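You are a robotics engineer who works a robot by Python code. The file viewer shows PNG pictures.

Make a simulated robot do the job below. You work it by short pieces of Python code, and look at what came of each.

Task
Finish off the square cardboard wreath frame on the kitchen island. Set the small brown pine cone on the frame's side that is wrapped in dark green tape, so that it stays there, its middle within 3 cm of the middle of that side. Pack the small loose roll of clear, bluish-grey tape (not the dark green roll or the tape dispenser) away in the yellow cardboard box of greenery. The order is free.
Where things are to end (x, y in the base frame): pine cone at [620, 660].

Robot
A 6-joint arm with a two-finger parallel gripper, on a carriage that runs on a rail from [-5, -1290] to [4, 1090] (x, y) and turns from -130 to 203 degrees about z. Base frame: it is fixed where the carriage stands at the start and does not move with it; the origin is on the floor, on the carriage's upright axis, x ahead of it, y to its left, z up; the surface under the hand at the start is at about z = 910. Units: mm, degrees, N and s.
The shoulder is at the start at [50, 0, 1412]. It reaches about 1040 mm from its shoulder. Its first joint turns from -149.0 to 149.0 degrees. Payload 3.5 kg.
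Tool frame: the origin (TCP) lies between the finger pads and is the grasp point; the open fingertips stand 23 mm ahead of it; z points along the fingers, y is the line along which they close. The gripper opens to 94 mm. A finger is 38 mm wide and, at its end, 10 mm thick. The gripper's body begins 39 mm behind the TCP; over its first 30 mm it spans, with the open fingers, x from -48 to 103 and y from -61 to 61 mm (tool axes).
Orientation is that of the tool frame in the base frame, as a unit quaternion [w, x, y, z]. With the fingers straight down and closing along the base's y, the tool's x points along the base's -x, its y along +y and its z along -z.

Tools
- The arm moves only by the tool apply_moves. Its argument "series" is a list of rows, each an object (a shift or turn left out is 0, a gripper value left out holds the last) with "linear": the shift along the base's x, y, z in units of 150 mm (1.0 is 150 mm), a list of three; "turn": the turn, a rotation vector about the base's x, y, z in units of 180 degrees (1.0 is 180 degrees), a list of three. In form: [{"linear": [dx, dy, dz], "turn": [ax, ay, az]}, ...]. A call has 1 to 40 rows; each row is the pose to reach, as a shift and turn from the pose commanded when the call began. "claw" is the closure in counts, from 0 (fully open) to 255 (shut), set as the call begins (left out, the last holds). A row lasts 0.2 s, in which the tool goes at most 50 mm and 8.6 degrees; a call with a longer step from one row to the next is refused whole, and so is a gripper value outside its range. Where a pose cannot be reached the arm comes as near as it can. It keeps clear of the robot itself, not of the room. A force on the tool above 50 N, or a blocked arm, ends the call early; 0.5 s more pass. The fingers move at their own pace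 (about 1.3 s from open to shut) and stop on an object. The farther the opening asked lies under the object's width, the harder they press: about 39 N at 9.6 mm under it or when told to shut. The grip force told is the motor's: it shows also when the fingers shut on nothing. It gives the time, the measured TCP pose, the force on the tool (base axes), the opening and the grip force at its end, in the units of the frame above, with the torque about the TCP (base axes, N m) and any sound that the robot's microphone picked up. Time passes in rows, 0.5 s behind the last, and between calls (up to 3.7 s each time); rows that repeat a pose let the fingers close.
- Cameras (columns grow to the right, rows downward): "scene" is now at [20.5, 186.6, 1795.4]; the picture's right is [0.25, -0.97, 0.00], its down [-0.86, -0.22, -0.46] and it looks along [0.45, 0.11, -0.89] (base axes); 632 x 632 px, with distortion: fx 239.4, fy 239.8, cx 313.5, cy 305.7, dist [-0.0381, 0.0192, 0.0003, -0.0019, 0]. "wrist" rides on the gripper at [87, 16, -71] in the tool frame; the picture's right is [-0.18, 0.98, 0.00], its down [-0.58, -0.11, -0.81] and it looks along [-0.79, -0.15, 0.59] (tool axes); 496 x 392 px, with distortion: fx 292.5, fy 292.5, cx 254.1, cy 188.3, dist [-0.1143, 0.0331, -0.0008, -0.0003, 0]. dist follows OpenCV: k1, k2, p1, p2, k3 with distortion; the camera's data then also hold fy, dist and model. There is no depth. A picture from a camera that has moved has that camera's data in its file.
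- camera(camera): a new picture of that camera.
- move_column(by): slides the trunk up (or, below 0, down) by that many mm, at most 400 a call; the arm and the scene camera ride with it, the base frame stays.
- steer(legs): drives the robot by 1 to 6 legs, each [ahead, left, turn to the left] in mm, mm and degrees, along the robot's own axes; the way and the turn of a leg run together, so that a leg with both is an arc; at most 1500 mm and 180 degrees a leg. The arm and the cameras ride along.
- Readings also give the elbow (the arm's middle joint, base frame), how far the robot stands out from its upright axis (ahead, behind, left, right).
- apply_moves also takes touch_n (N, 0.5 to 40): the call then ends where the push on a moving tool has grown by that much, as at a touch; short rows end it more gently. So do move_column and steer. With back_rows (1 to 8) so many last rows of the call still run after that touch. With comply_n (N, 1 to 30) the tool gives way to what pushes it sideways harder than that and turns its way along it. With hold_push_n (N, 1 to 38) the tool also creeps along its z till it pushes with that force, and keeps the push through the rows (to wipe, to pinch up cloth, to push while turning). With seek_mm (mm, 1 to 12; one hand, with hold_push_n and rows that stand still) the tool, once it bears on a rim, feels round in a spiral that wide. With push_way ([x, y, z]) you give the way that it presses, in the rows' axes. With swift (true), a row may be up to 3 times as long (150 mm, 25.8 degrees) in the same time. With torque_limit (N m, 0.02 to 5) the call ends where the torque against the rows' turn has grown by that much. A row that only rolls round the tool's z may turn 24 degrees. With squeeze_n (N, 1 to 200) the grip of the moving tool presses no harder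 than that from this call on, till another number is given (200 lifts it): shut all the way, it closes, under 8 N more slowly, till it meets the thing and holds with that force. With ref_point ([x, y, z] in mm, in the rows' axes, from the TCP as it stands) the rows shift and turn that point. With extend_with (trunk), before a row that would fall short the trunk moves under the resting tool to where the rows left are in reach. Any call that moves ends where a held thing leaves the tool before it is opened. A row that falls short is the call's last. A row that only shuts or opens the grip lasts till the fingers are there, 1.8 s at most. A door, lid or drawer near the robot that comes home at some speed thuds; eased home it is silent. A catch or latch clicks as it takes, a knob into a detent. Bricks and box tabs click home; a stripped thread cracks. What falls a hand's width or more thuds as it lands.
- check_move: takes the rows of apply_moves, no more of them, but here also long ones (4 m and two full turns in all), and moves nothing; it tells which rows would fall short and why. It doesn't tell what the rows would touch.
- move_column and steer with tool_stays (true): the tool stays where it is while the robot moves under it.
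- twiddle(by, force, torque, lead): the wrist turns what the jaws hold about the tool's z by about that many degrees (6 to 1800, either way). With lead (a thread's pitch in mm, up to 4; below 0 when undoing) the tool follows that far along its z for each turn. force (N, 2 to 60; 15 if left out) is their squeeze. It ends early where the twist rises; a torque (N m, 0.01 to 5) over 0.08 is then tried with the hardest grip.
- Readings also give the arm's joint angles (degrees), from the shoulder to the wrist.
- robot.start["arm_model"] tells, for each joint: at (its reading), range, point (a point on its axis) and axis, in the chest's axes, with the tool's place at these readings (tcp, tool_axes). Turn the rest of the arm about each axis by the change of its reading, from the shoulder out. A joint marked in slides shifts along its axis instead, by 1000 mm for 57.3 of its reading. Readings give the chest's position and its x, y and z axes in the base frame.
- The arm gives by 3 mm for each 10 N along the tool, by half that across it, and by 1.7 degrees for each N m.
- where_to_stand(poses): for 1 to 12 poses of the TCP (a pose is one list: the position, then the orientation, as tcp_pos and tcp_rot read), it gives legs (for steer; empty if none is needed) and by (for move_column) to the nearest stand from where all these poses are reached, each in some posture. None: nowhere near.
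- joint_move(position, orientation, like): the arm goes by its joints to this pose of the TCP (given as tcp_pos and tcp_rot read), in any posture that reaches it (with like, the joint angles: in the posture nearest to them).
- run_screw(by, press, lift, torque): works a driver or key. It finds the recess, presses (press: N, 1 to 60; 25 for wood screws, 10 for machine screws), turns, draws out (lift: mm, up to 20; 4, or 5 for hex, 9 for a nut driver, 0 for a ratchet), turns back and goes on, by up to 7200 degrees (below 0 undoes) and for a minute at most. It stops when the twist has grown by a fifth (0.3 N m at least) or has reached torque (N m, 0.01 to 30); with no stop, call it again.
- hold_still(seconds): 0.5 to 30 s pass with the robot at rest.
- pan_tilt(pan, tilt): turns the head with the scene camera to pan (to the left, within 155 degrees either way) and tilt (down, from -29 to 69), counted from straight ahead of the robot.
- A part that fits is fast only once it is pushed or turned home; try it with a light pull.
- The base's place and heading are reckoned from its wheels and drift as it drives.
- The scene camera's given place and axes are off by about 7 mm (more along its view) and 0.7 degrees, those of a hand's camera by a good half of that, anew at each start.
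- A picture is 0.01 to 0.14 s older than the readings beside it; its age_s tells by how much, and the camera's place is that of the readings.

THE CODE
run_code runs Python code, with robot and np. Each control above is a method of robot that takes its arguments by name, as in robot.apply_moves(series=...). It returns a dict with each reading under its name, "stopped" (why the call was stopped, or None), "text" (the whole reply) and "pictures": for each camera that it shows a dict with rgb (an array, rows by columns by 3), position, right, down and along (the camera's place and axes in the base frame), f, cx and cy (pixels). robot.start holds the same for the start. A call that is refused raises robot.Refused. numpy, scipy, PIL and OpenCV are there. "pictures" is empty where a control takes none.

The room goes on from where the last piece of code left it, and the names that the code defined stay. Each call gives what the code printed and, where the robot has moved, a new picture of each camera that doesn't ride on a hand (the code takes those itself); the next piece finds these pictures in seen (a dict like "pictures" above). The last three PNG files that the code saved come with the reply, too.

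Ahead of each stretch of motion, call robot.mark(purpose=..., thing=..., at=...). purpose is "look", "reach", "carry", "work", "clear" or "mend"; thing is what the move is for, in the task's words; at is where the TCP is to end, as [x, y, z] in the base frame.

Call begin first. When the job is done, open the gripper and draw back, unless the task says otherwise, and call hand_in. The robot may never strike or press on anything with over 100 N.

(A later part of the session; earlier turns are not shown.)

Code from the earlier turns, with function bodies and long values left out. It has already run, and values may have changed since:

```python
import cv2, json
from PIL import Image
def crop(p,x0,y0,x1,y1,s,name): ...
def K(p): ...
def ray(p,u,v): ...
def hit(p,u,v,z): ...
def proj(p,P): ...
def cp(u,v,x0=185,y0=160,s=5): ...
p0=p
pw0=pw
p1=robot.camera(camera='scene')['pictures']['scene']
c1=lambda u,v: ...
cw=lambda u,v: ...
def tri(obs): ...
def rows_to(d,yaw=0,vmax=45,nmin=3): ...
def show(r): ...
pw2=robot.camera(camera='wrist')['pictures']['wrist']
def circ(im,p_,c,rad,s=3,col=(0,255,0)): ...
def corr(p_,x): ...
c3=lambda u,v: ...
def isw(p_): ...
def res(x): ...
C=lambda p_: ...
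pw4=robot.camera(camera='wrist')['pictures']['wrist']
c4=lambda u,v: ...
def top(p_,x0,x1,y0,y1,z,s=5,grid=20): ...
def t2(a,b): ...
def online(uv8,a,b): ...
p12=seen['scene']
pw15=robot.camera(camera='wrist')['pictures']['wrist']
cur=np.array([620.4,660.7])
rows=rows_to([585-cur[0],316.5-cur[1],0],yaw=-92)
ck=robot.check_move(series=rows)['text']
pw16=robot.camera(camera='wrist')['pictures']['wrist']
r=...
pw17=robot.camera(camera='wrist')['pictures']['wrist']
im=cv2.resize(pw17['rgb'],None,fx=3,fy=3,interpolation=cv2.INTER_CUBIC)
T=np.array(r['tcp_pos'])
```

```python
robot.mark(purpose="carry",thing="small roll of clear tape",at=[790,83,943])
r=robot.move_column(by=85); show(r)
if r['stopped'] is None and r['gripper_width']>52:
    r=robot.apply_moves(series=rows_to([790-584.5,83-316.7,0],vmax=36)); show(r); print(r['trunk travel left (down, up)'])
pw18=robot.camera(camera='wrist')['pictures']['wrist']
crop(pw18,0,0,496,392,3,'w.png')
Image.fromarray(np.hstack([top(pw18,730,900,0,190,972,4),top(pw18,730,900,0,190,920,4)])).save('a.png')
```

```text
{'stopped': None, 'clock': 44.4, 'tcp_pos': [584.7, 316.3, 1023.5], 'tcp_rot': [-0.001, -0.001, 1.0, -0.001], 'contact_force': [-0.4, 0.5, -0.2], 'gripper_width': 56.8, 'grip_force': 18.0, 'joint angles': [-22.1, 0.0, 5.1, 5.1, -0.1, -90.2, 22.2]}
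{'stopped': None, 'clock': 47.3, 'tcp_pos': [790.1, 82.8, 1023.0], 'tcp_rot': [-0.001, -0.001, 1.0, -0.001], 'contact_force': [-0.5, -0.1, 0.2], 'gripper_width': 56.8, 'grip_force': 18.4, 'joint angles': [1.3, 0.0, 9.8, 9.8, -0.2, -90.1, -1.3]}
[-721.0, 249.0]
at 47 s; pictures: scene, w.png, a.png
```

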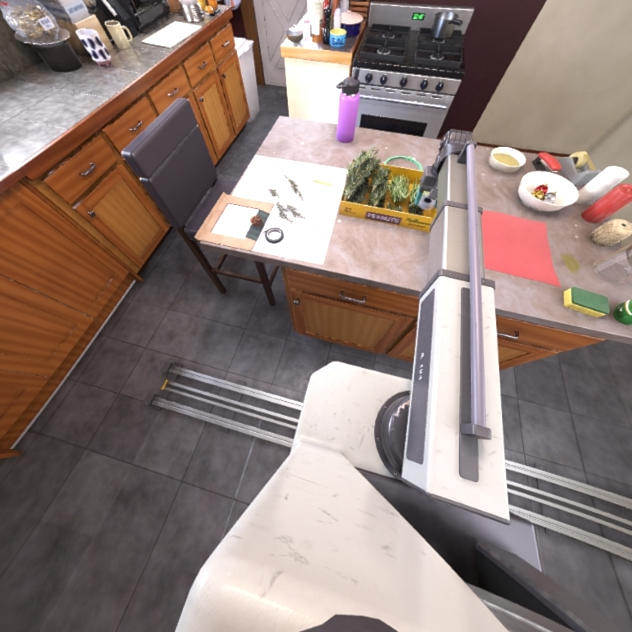

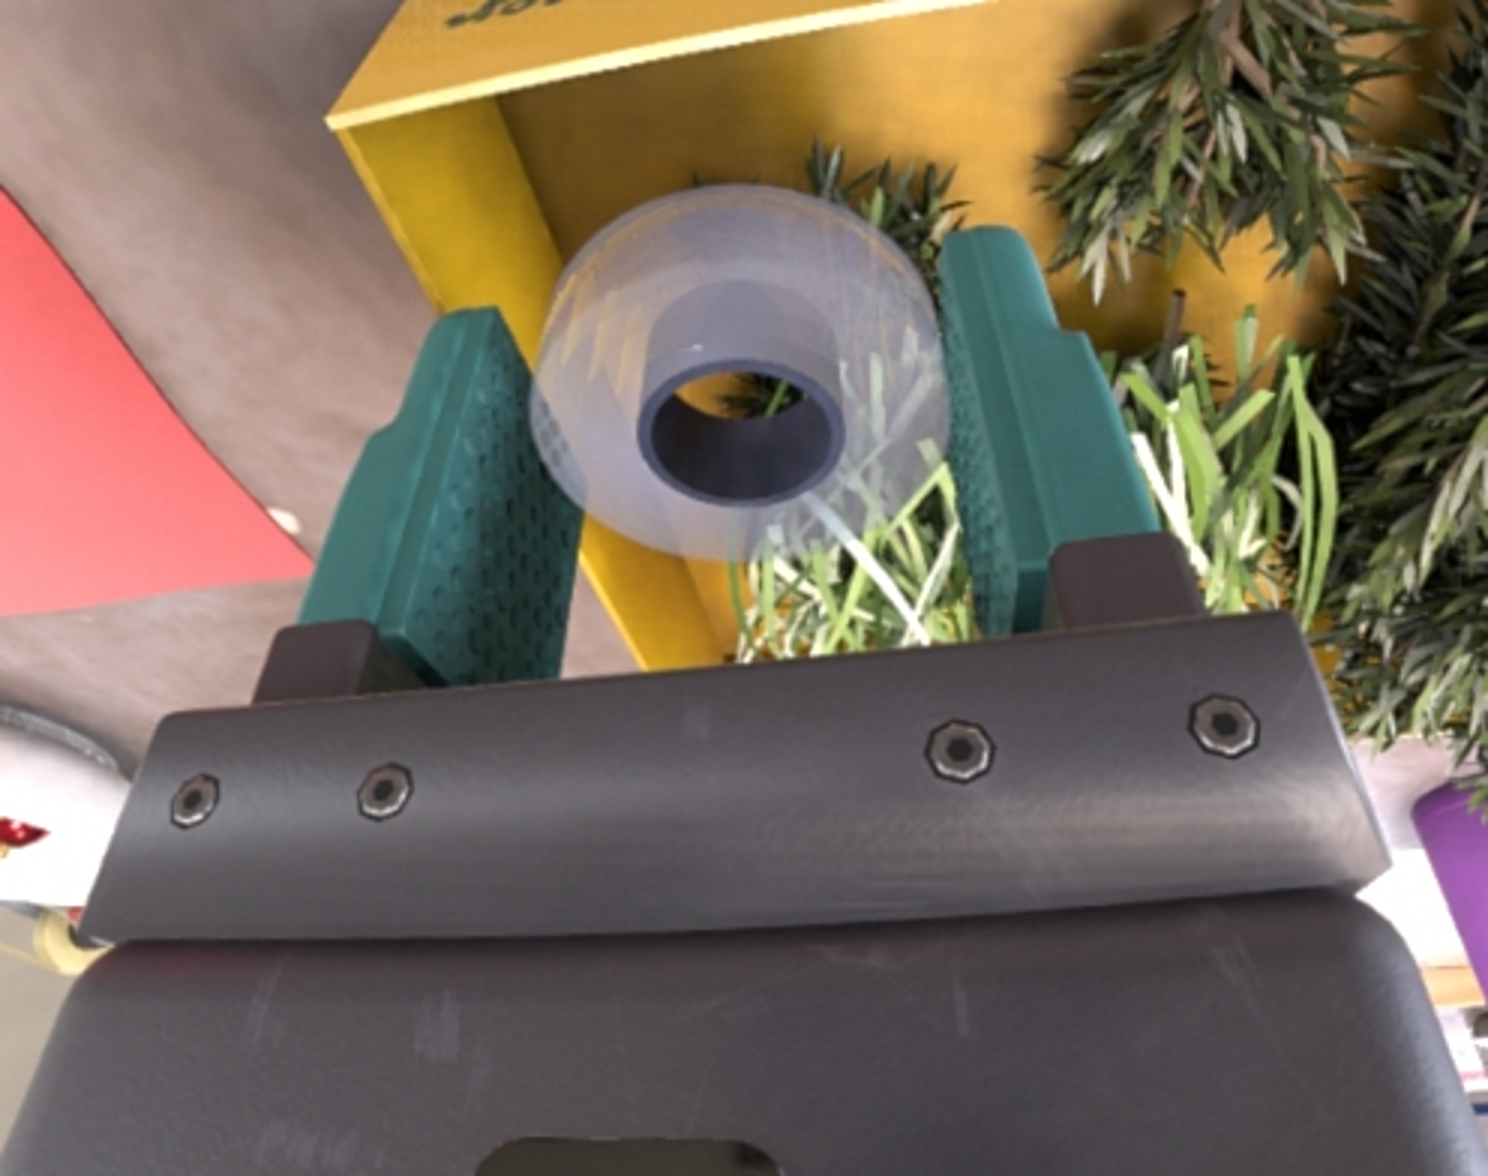

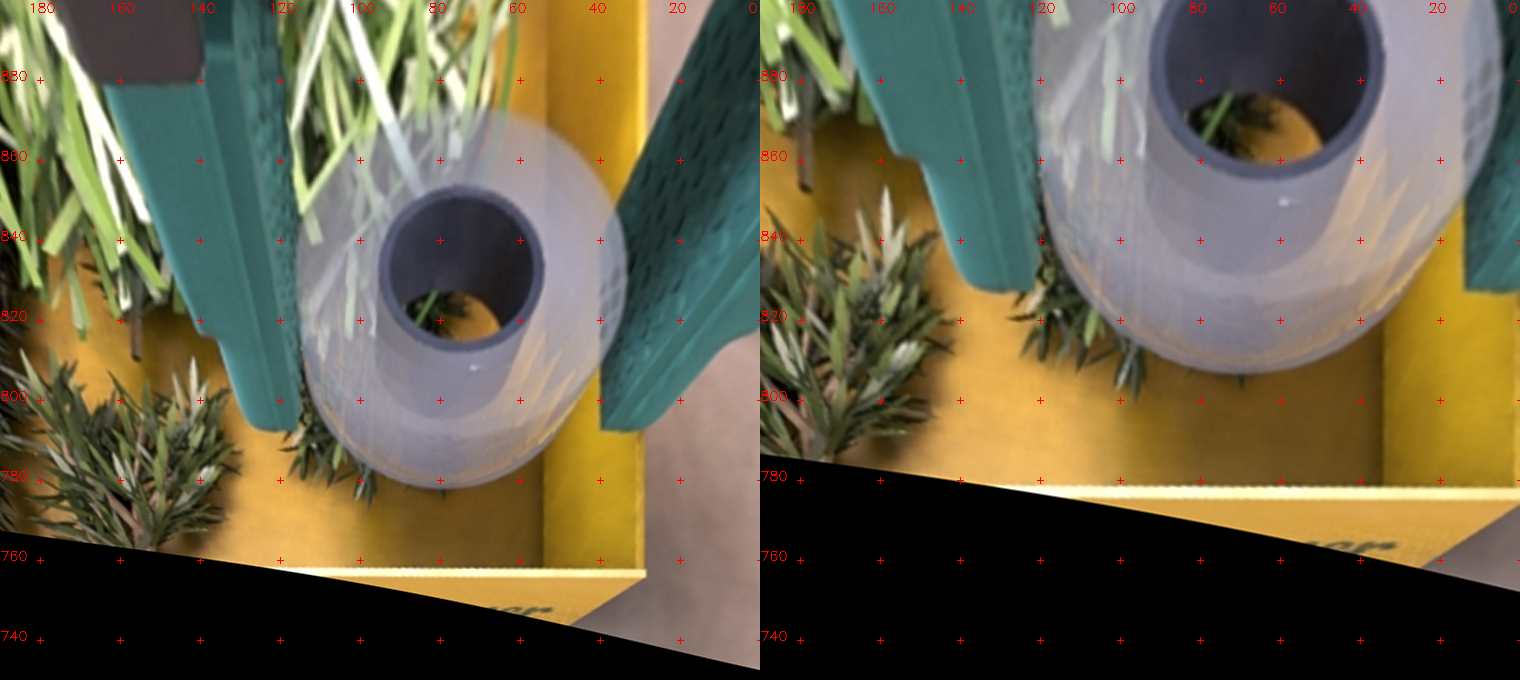

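```python
robot.mark(purpose="carry",thing="small roll of clear tape",at=[790,83,941])
r=robot.move_column(by=-83,touch_n=2.5); print(r['text'])
pw19=robot.camera(camera='wrist')['pictures']['wrist']
crop(pw19,0,0,496,392,3,'w.png')
```

```text
clock: 51.5
tcp_pos: [790.9, 81.9, 966.5]
tcp_rot: [-0.001, -0.001, 1.0, -0.001]
contact_force: [-0.8, 0.1, 0.3]
ft_torque: [0.03, -0.06, 0.03]
gripper_width: 56.8
grip_force: 18.1
joint angles: [1.3, 0.0, 9.8, 9.8, -0.2, -90.1, -1.2]
elbow: [691.6, 86.4, 1139.1]
trunk travel left (down, up): [-663.0, 307.0]
robot x, y, heading: [3.9, 100.5, -0.1]
stands out: [838.0, 219.0, 1201.0, 1600.0]
chest position: [-0.6, 98.7, 1138.3]
chest axes: [[1.0, 0.0, 0.0005], [0.0, 1.0, 0.0], [-0.0005, 0.0, 1.0]]
head pan, tilt: [14.2, 62.5]
stopped: the force on the tool changed by as much as was asked; the commanded pose is now the measured one
at 51 s; pictures: scene, w.png
```

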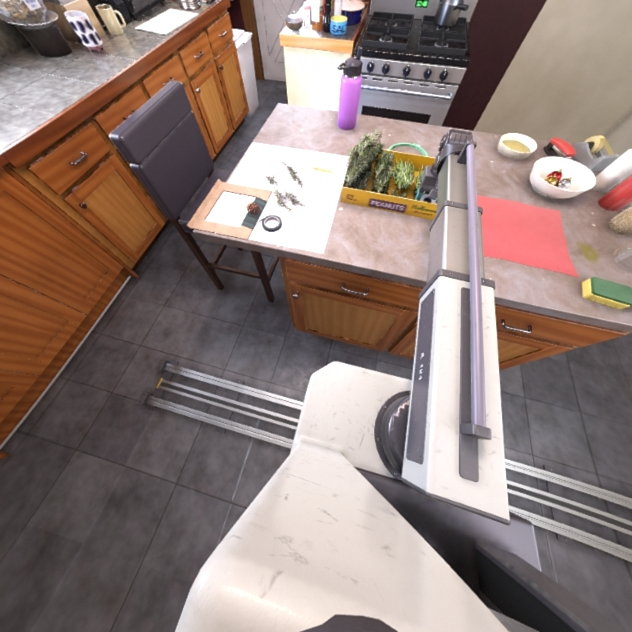

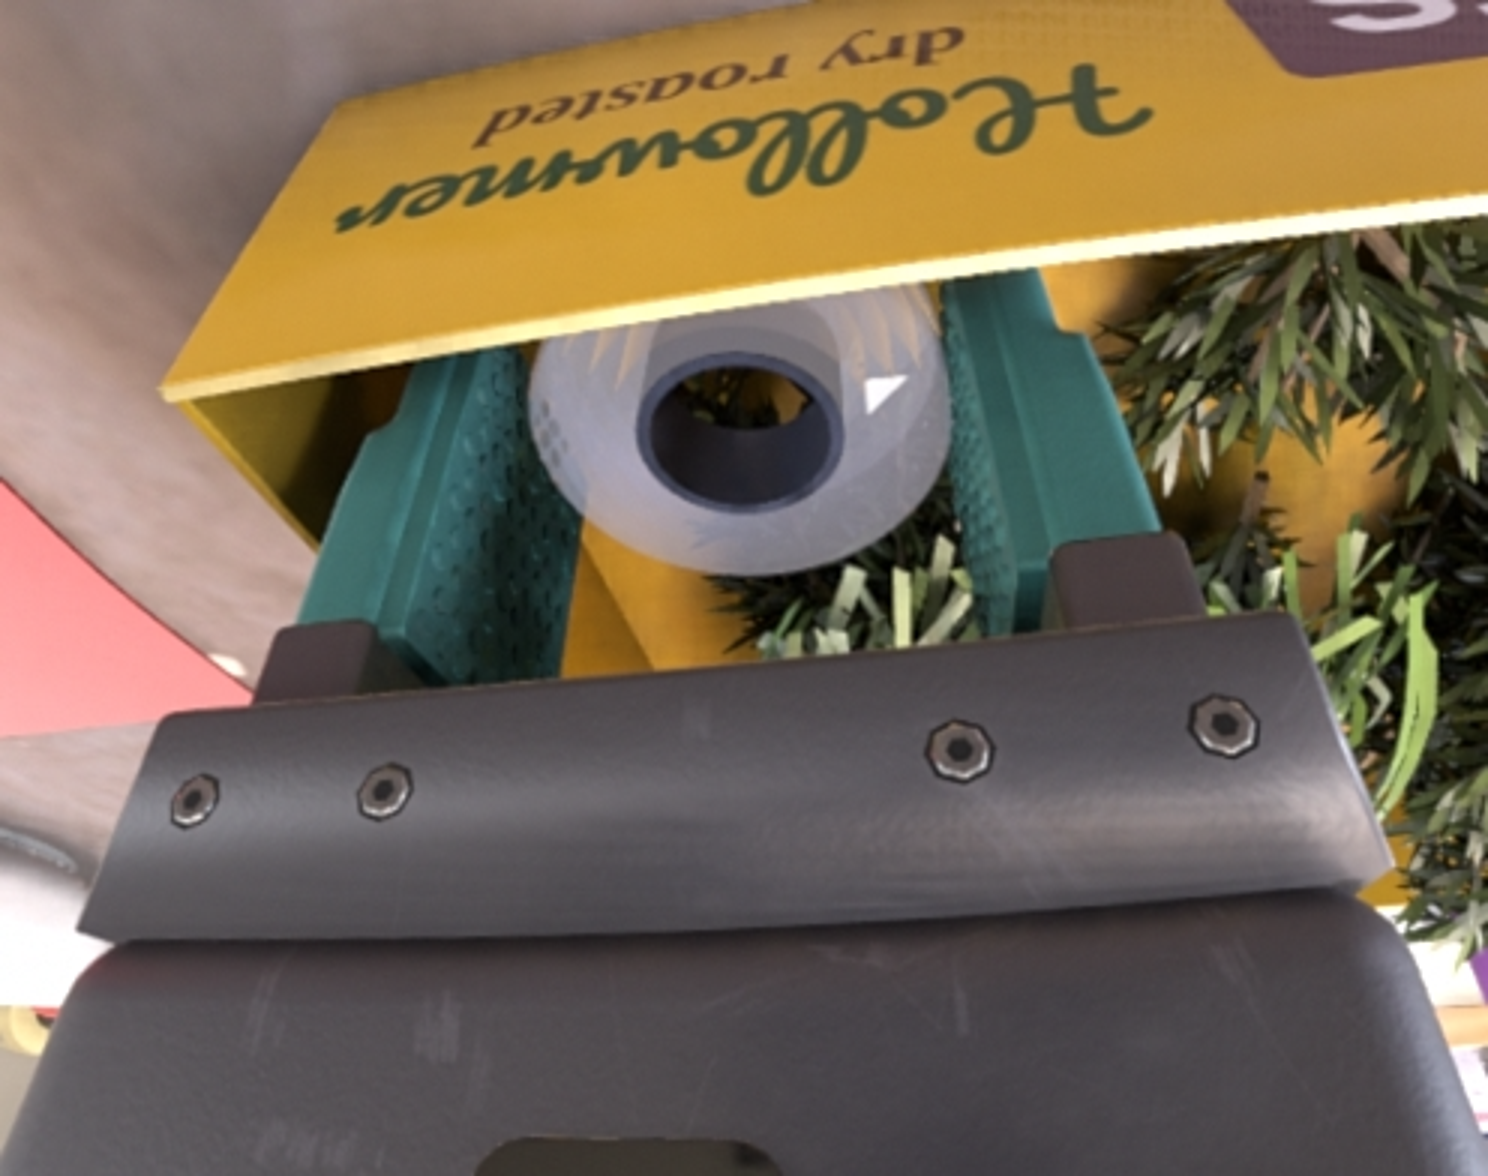

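```python
robot.mark(purpose="carry",thing="small roll of clear tape",at=[790,83,954])
r=robot.move_column(by=-12,touch_n=6); show(r); print(r['ft_torque'])
pw20=robot.camera(camera='wrist')['pictures']['wrist']
crop(pw20,0,0,496,392,3,'w.png')
```

```text
{'stopped': 'the force on the tool changed by as much as was asked; the commanded pose is now the measured one', 'clock': 52.5, 'tcp_pos': [789.5, 83.5, 965.5], 'tcp_rot': [-0.001, -0.001, 1.0, -0.001], 'contact_force': [-0.2, -0.1, 0.1], 'gripper_width': 56.8, 'grip_force': 17.9, 'joint angles': [1.3, 0.0, 9.8, 9.8, -0.2, -90.1, -1.2]}
[0.0, -0.04, 0.01]
at 52 s; pictures: scene, w.png
```

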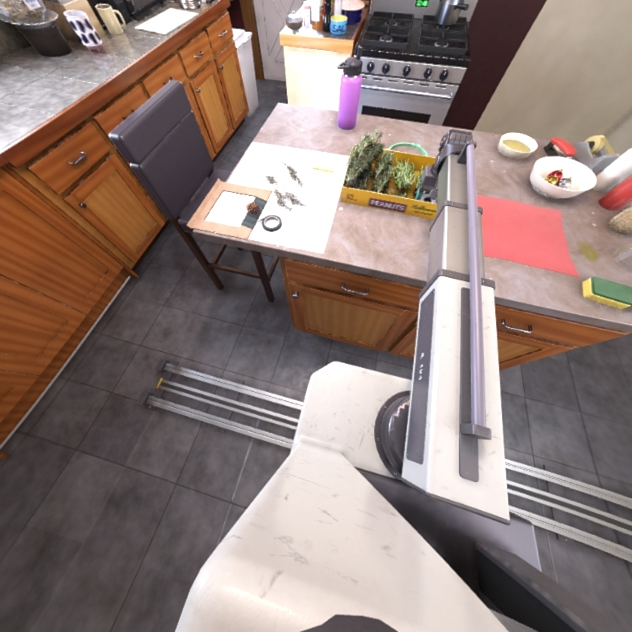

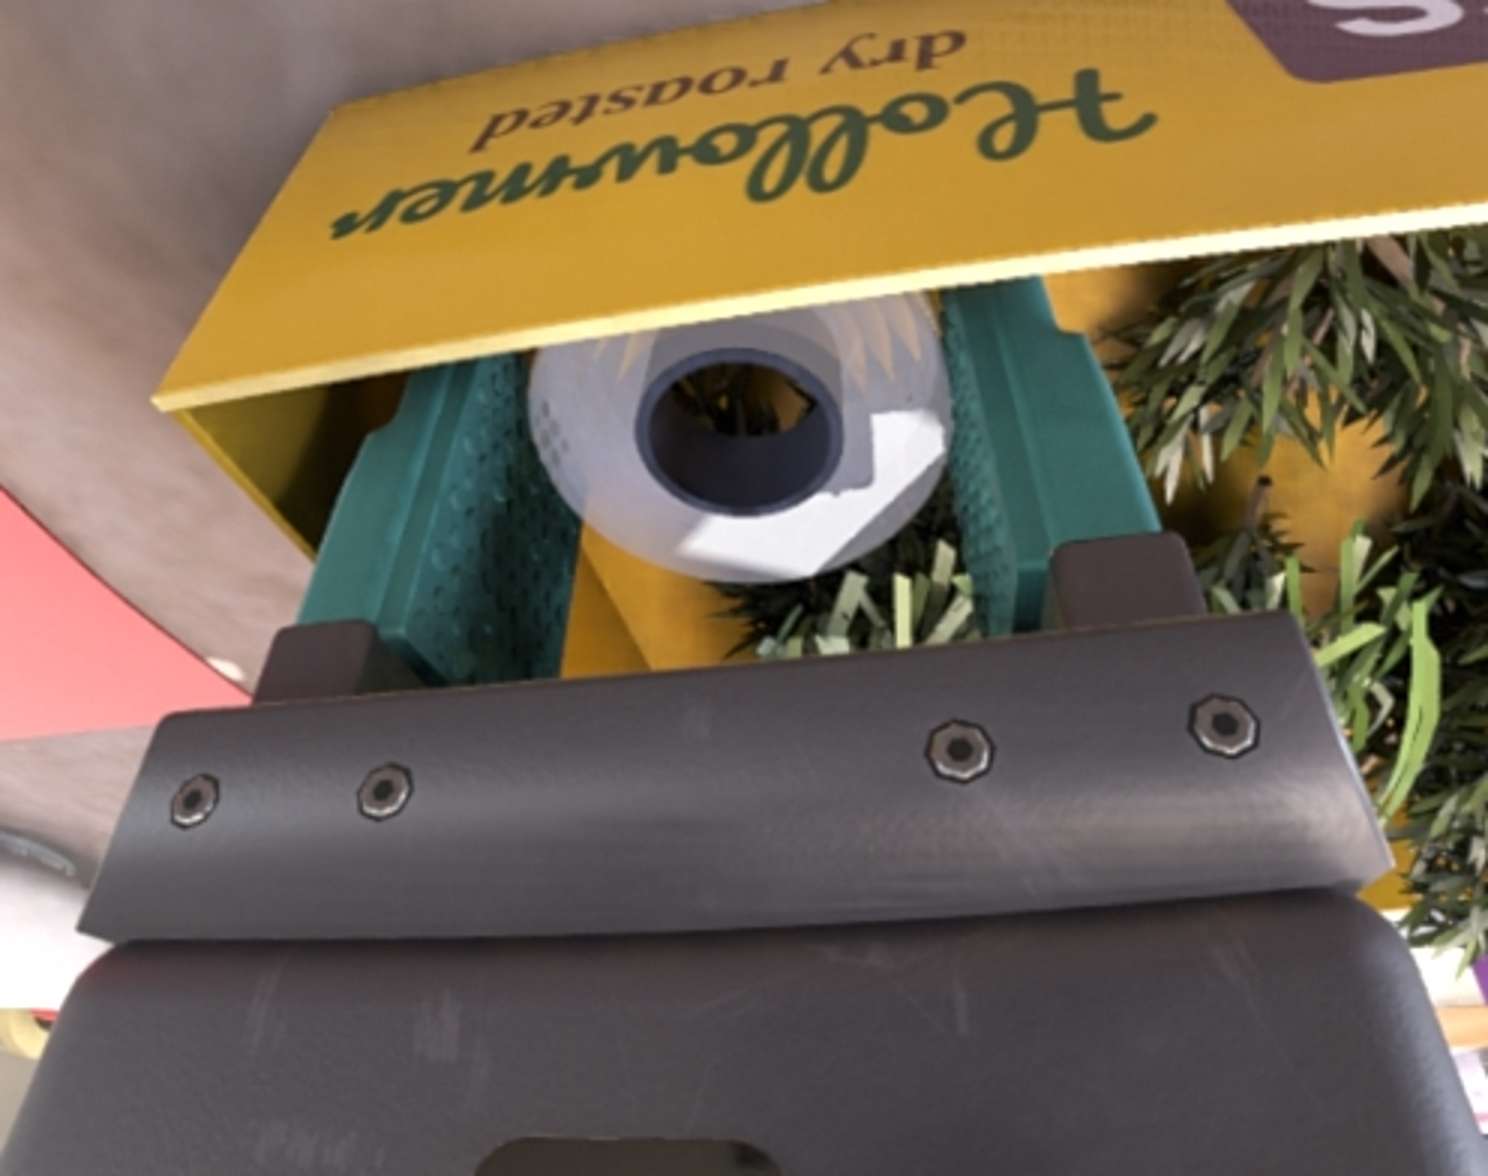

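```python
robot.mark(purpose="clear",thing="small roll of clear tape",at=[790,83,965])
r=robot.apply_moves(series=[{"linear":[0,0,0]}],claw=76); print(r['text'])
pw21=robot.camera(camera='wrist')['pictures']['wrist']
crop(pw21,0,0,496,392,3,'w.png')
```

```text
clock: 53.2
tcp_pos: [789.8, 83.5, 965.4]
tcp_rot: [-0.001, -0.001, 1.0, -0.001]
contact_force: [-0.1, -0.2, -0.7]
mean force: [-0.18, 0.17, -0.11]
ft_torque: [-0.02, -0.01, 0.01]
gripper_width: 66.0
grip_force: 0.0
joint angles: [1.3, 0.0, 9.8, 9.8, -0.2, -90.1, -1.2]
elbow: [691.1, 82.2, 1136.3]
joints allow a turn about the tool's z of: [170.0, -170.0]
trunk travel left (down, up): [-662.0, 308.0]
robot x, y, heading: [3.9, 100.5, -0.1]
stands out: [839.0, 219.0, 1201.0, 1600.0]
chest position: [1.0, 100.5, 1136.6]
chest axes: [[1.0, 0.0, 0.0], [0.0, 1.0, 0.0], [0.0, 0.0, 1.0]]
head pan, tilt: [14.2, 62.5]
at 53 s; pictures: scene, w.png
```

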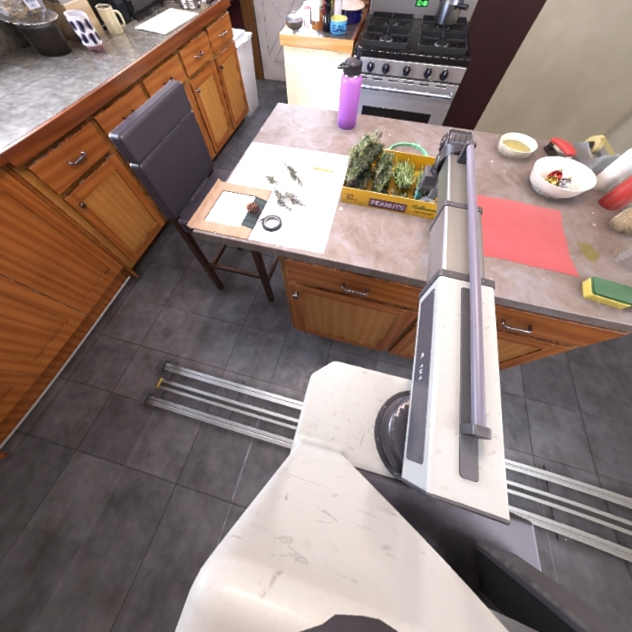

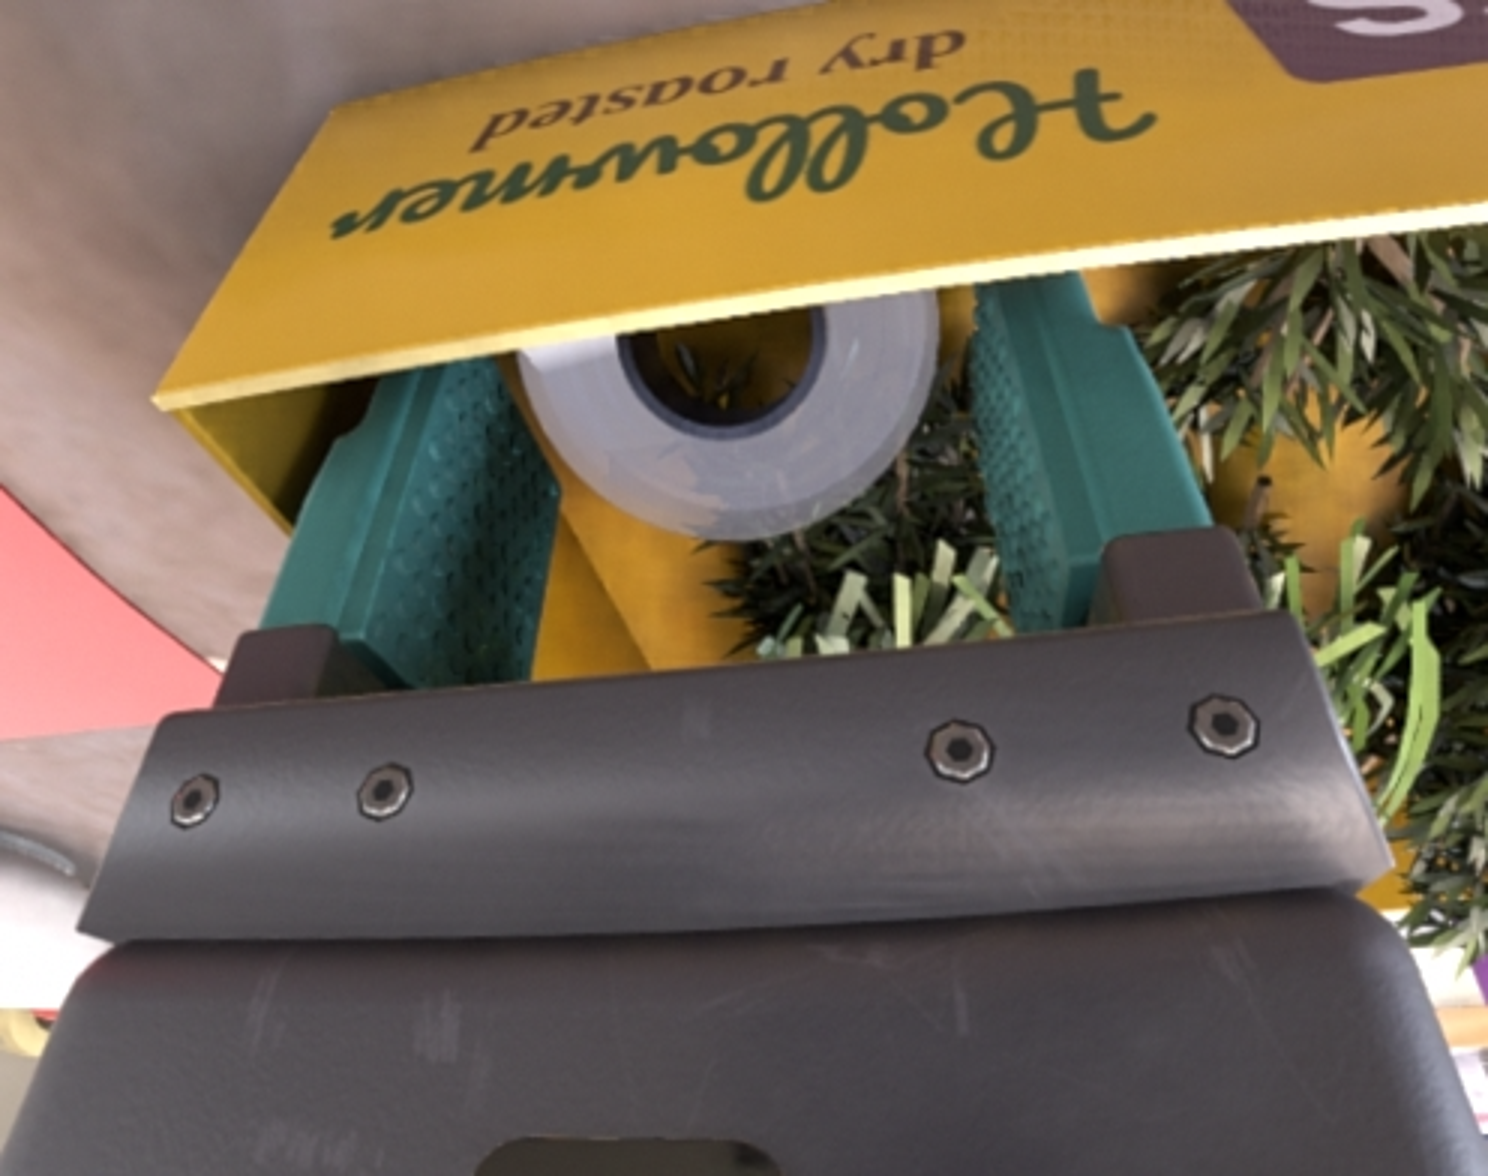

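```python
robot.mark(purpose="clear",thing="small roll of clear tape",at=[790,83,1065])
r=robot.move_column(by=100); show(r)
pw22=robot.camera(camera='wrist')['pictures']['wrist']
crop(pw22,0,0,496,392,3,'w.png')
if r['stopped'] is None:
    robot.mark(purpose="clear",thing="small roll of clear tape",at=[620,0,1065])
    r=robot.apply_moves(series=rows_to([-170,-83,0]),claw=0,squeeze_n=200); show(r)
p22=robot.camera(camera='scene')['pictures']['scene']
crop(p22,190,135,460,285,5,'a.png')
Image.fromarray(np.vstack([top(p1,460,1080,-20,920,915,1,100),top(p22,460,1080,-20,920,915,1,100)])).save('b.png')
```

```text
{'stopped': None, 'clock': 54.7, 'tcp_pos': [789.2, 81.9, 1066.3], 'tcp_rot': [-0.001, -0.001, 1.0, -0.001], 'contact_force': [0.1, -0.5, -0.3], 'gripper_width': 66.0, 'grip_force': 0.1, 'joint angles': [1.3, 0.0, 9.8, 9.8, -0.2, -90.1, -1.2]}
{'stopped': None, 'clock': 56.5, 'tcp_pos': [621.8, 0.2, 1064.1], 'tcp_rot': [-0.001, -0.001, 1.0, 0.0], 'contact_force': [1.2, -0.8, 0.2], 'gripper_width': 93.6, 'grip_force': 0.0, 'joint angles': [9.9, 0.0, 5.2, 5.2, -0.1, -90.0, -9.9]}
at 57 s; pictures: scene, w.png, a.png, b.png
```

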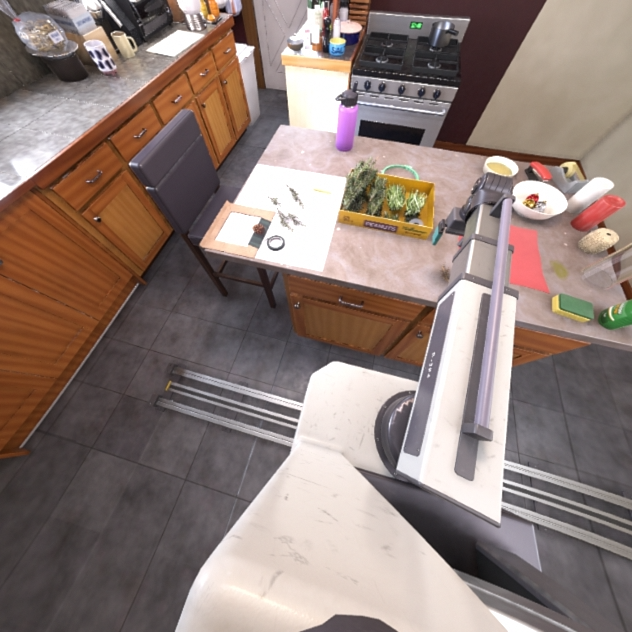

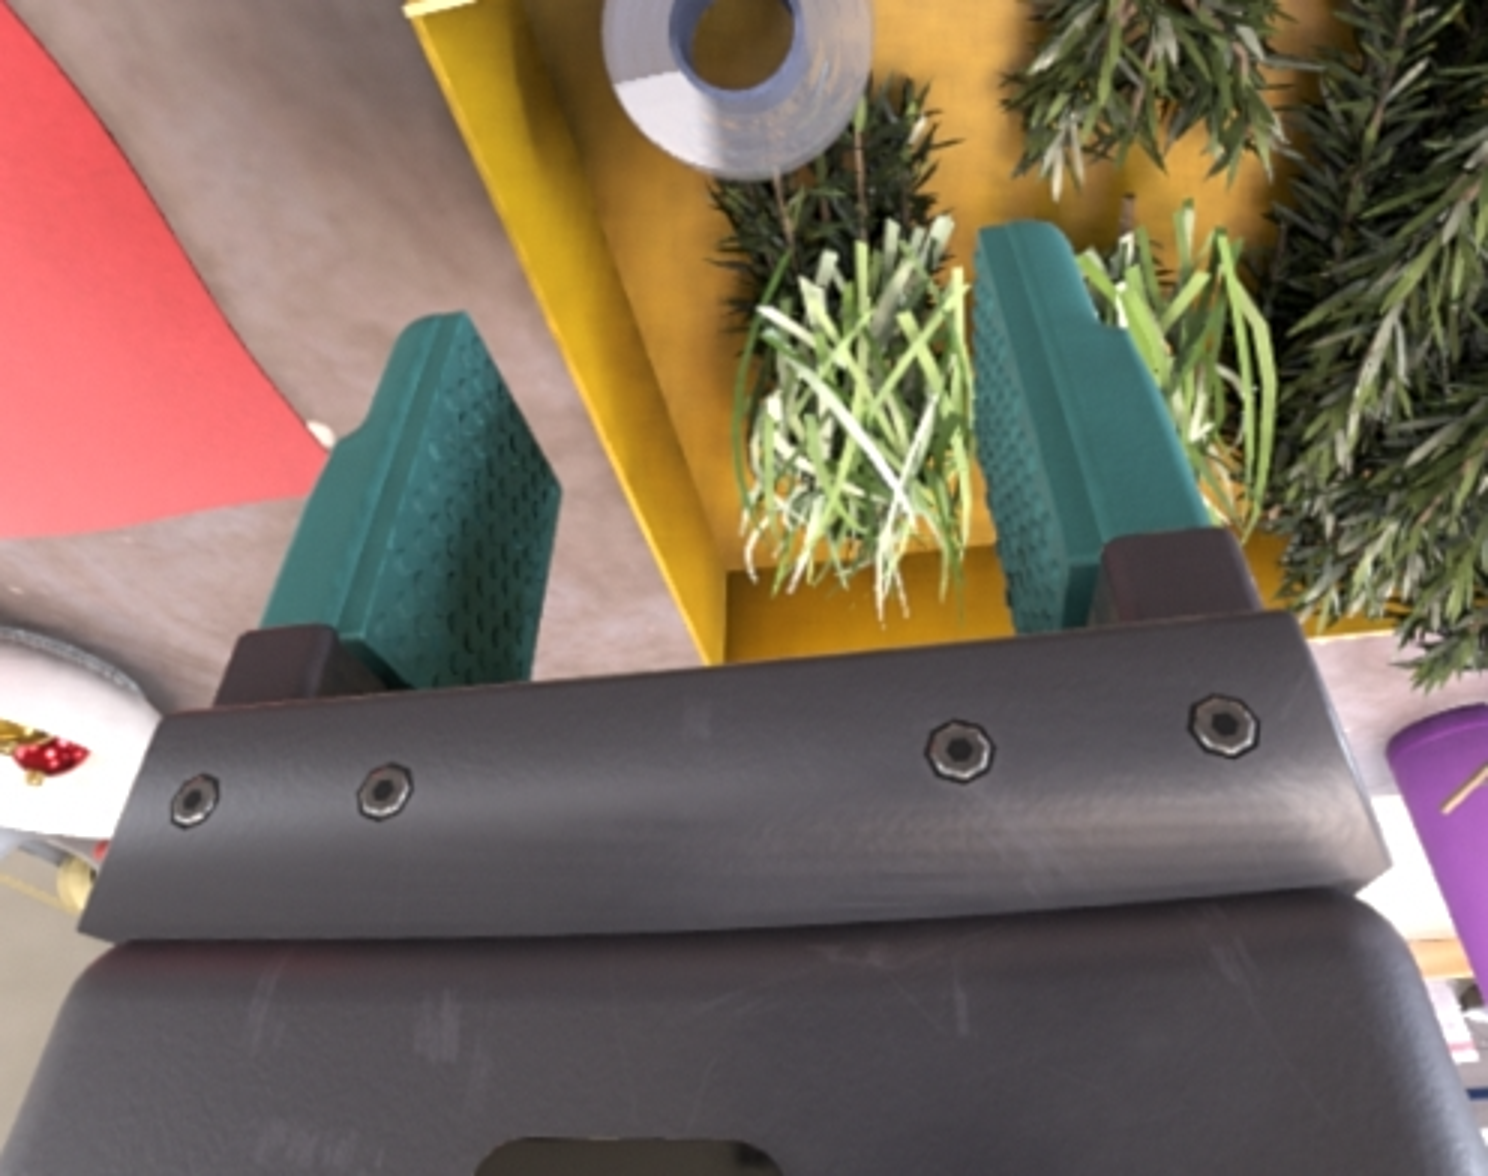

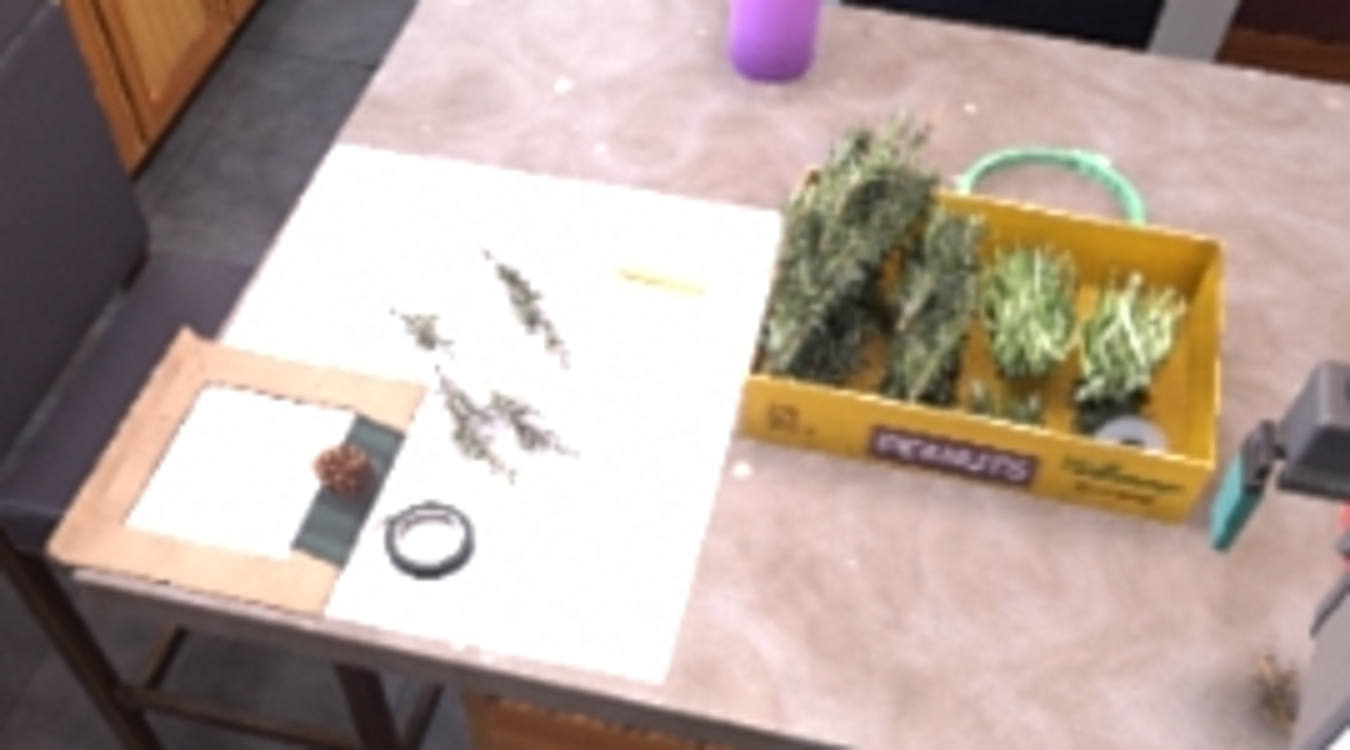

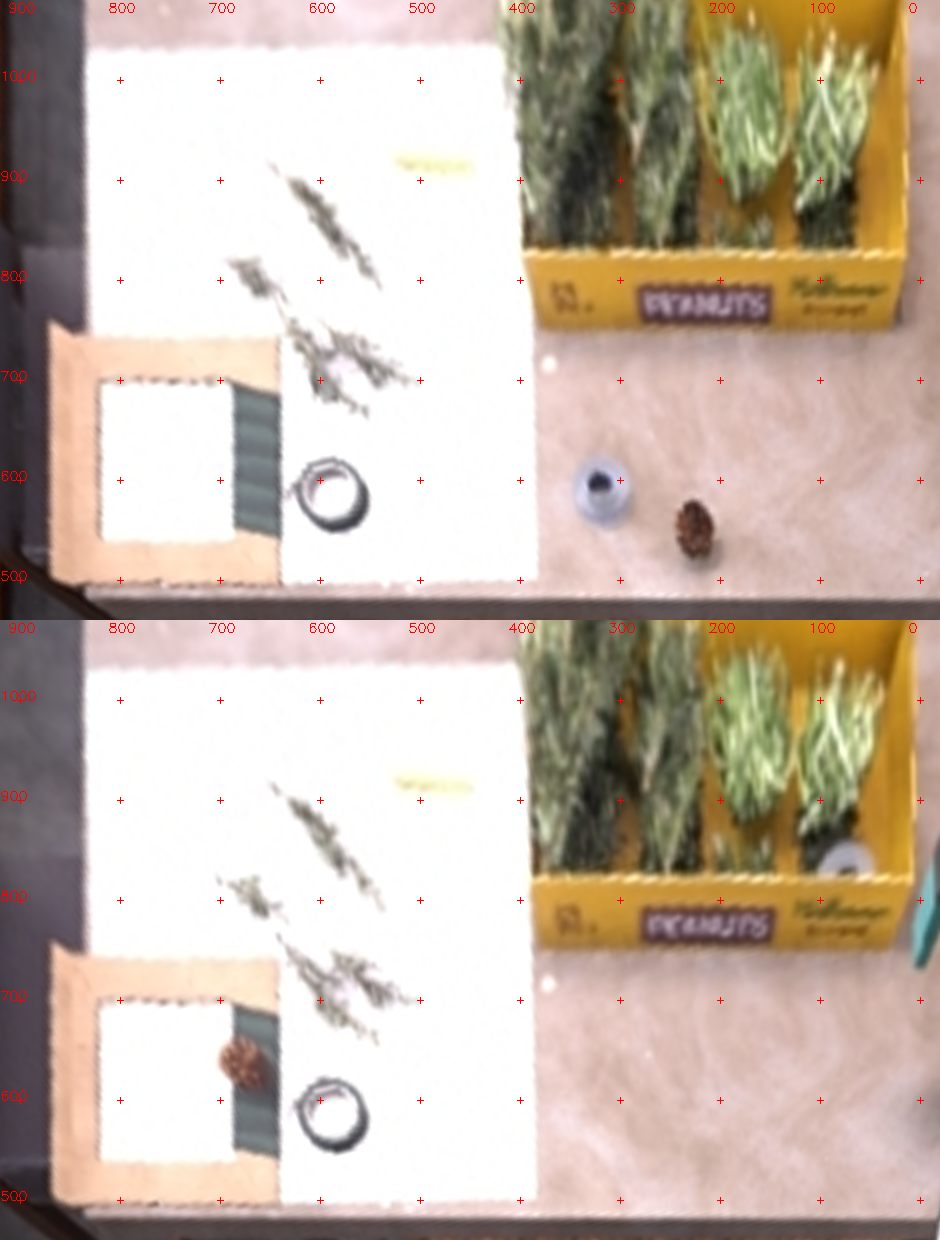

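```python
print('cone now',hit(C(p22),*cp(345,467,190,135,5),934),'at release',hit(C(pw15),*cw(494,160),934))
print('roll top-face centre',tri([(C(pw21),c3(722,333)),(C(pw22),c3(738,32))]))
print('roll highest edge',tri([(C(pw21),c3(738,541)),(C(pw22),c3(742,181)),(C(p22),cp(1133,417,190,135,5))]))
```

```text
cone now [622.15 665.42 934.  ] at release [618.54 662.19 934.  ]
roll top-face centre [782.11  82.39 943.51]
roll highest edge [810.19  80.87 955.43]
at 57 s; pictures: none, as the robot has not moved
```

Request:
hand_in()

```text
Handed in.
```

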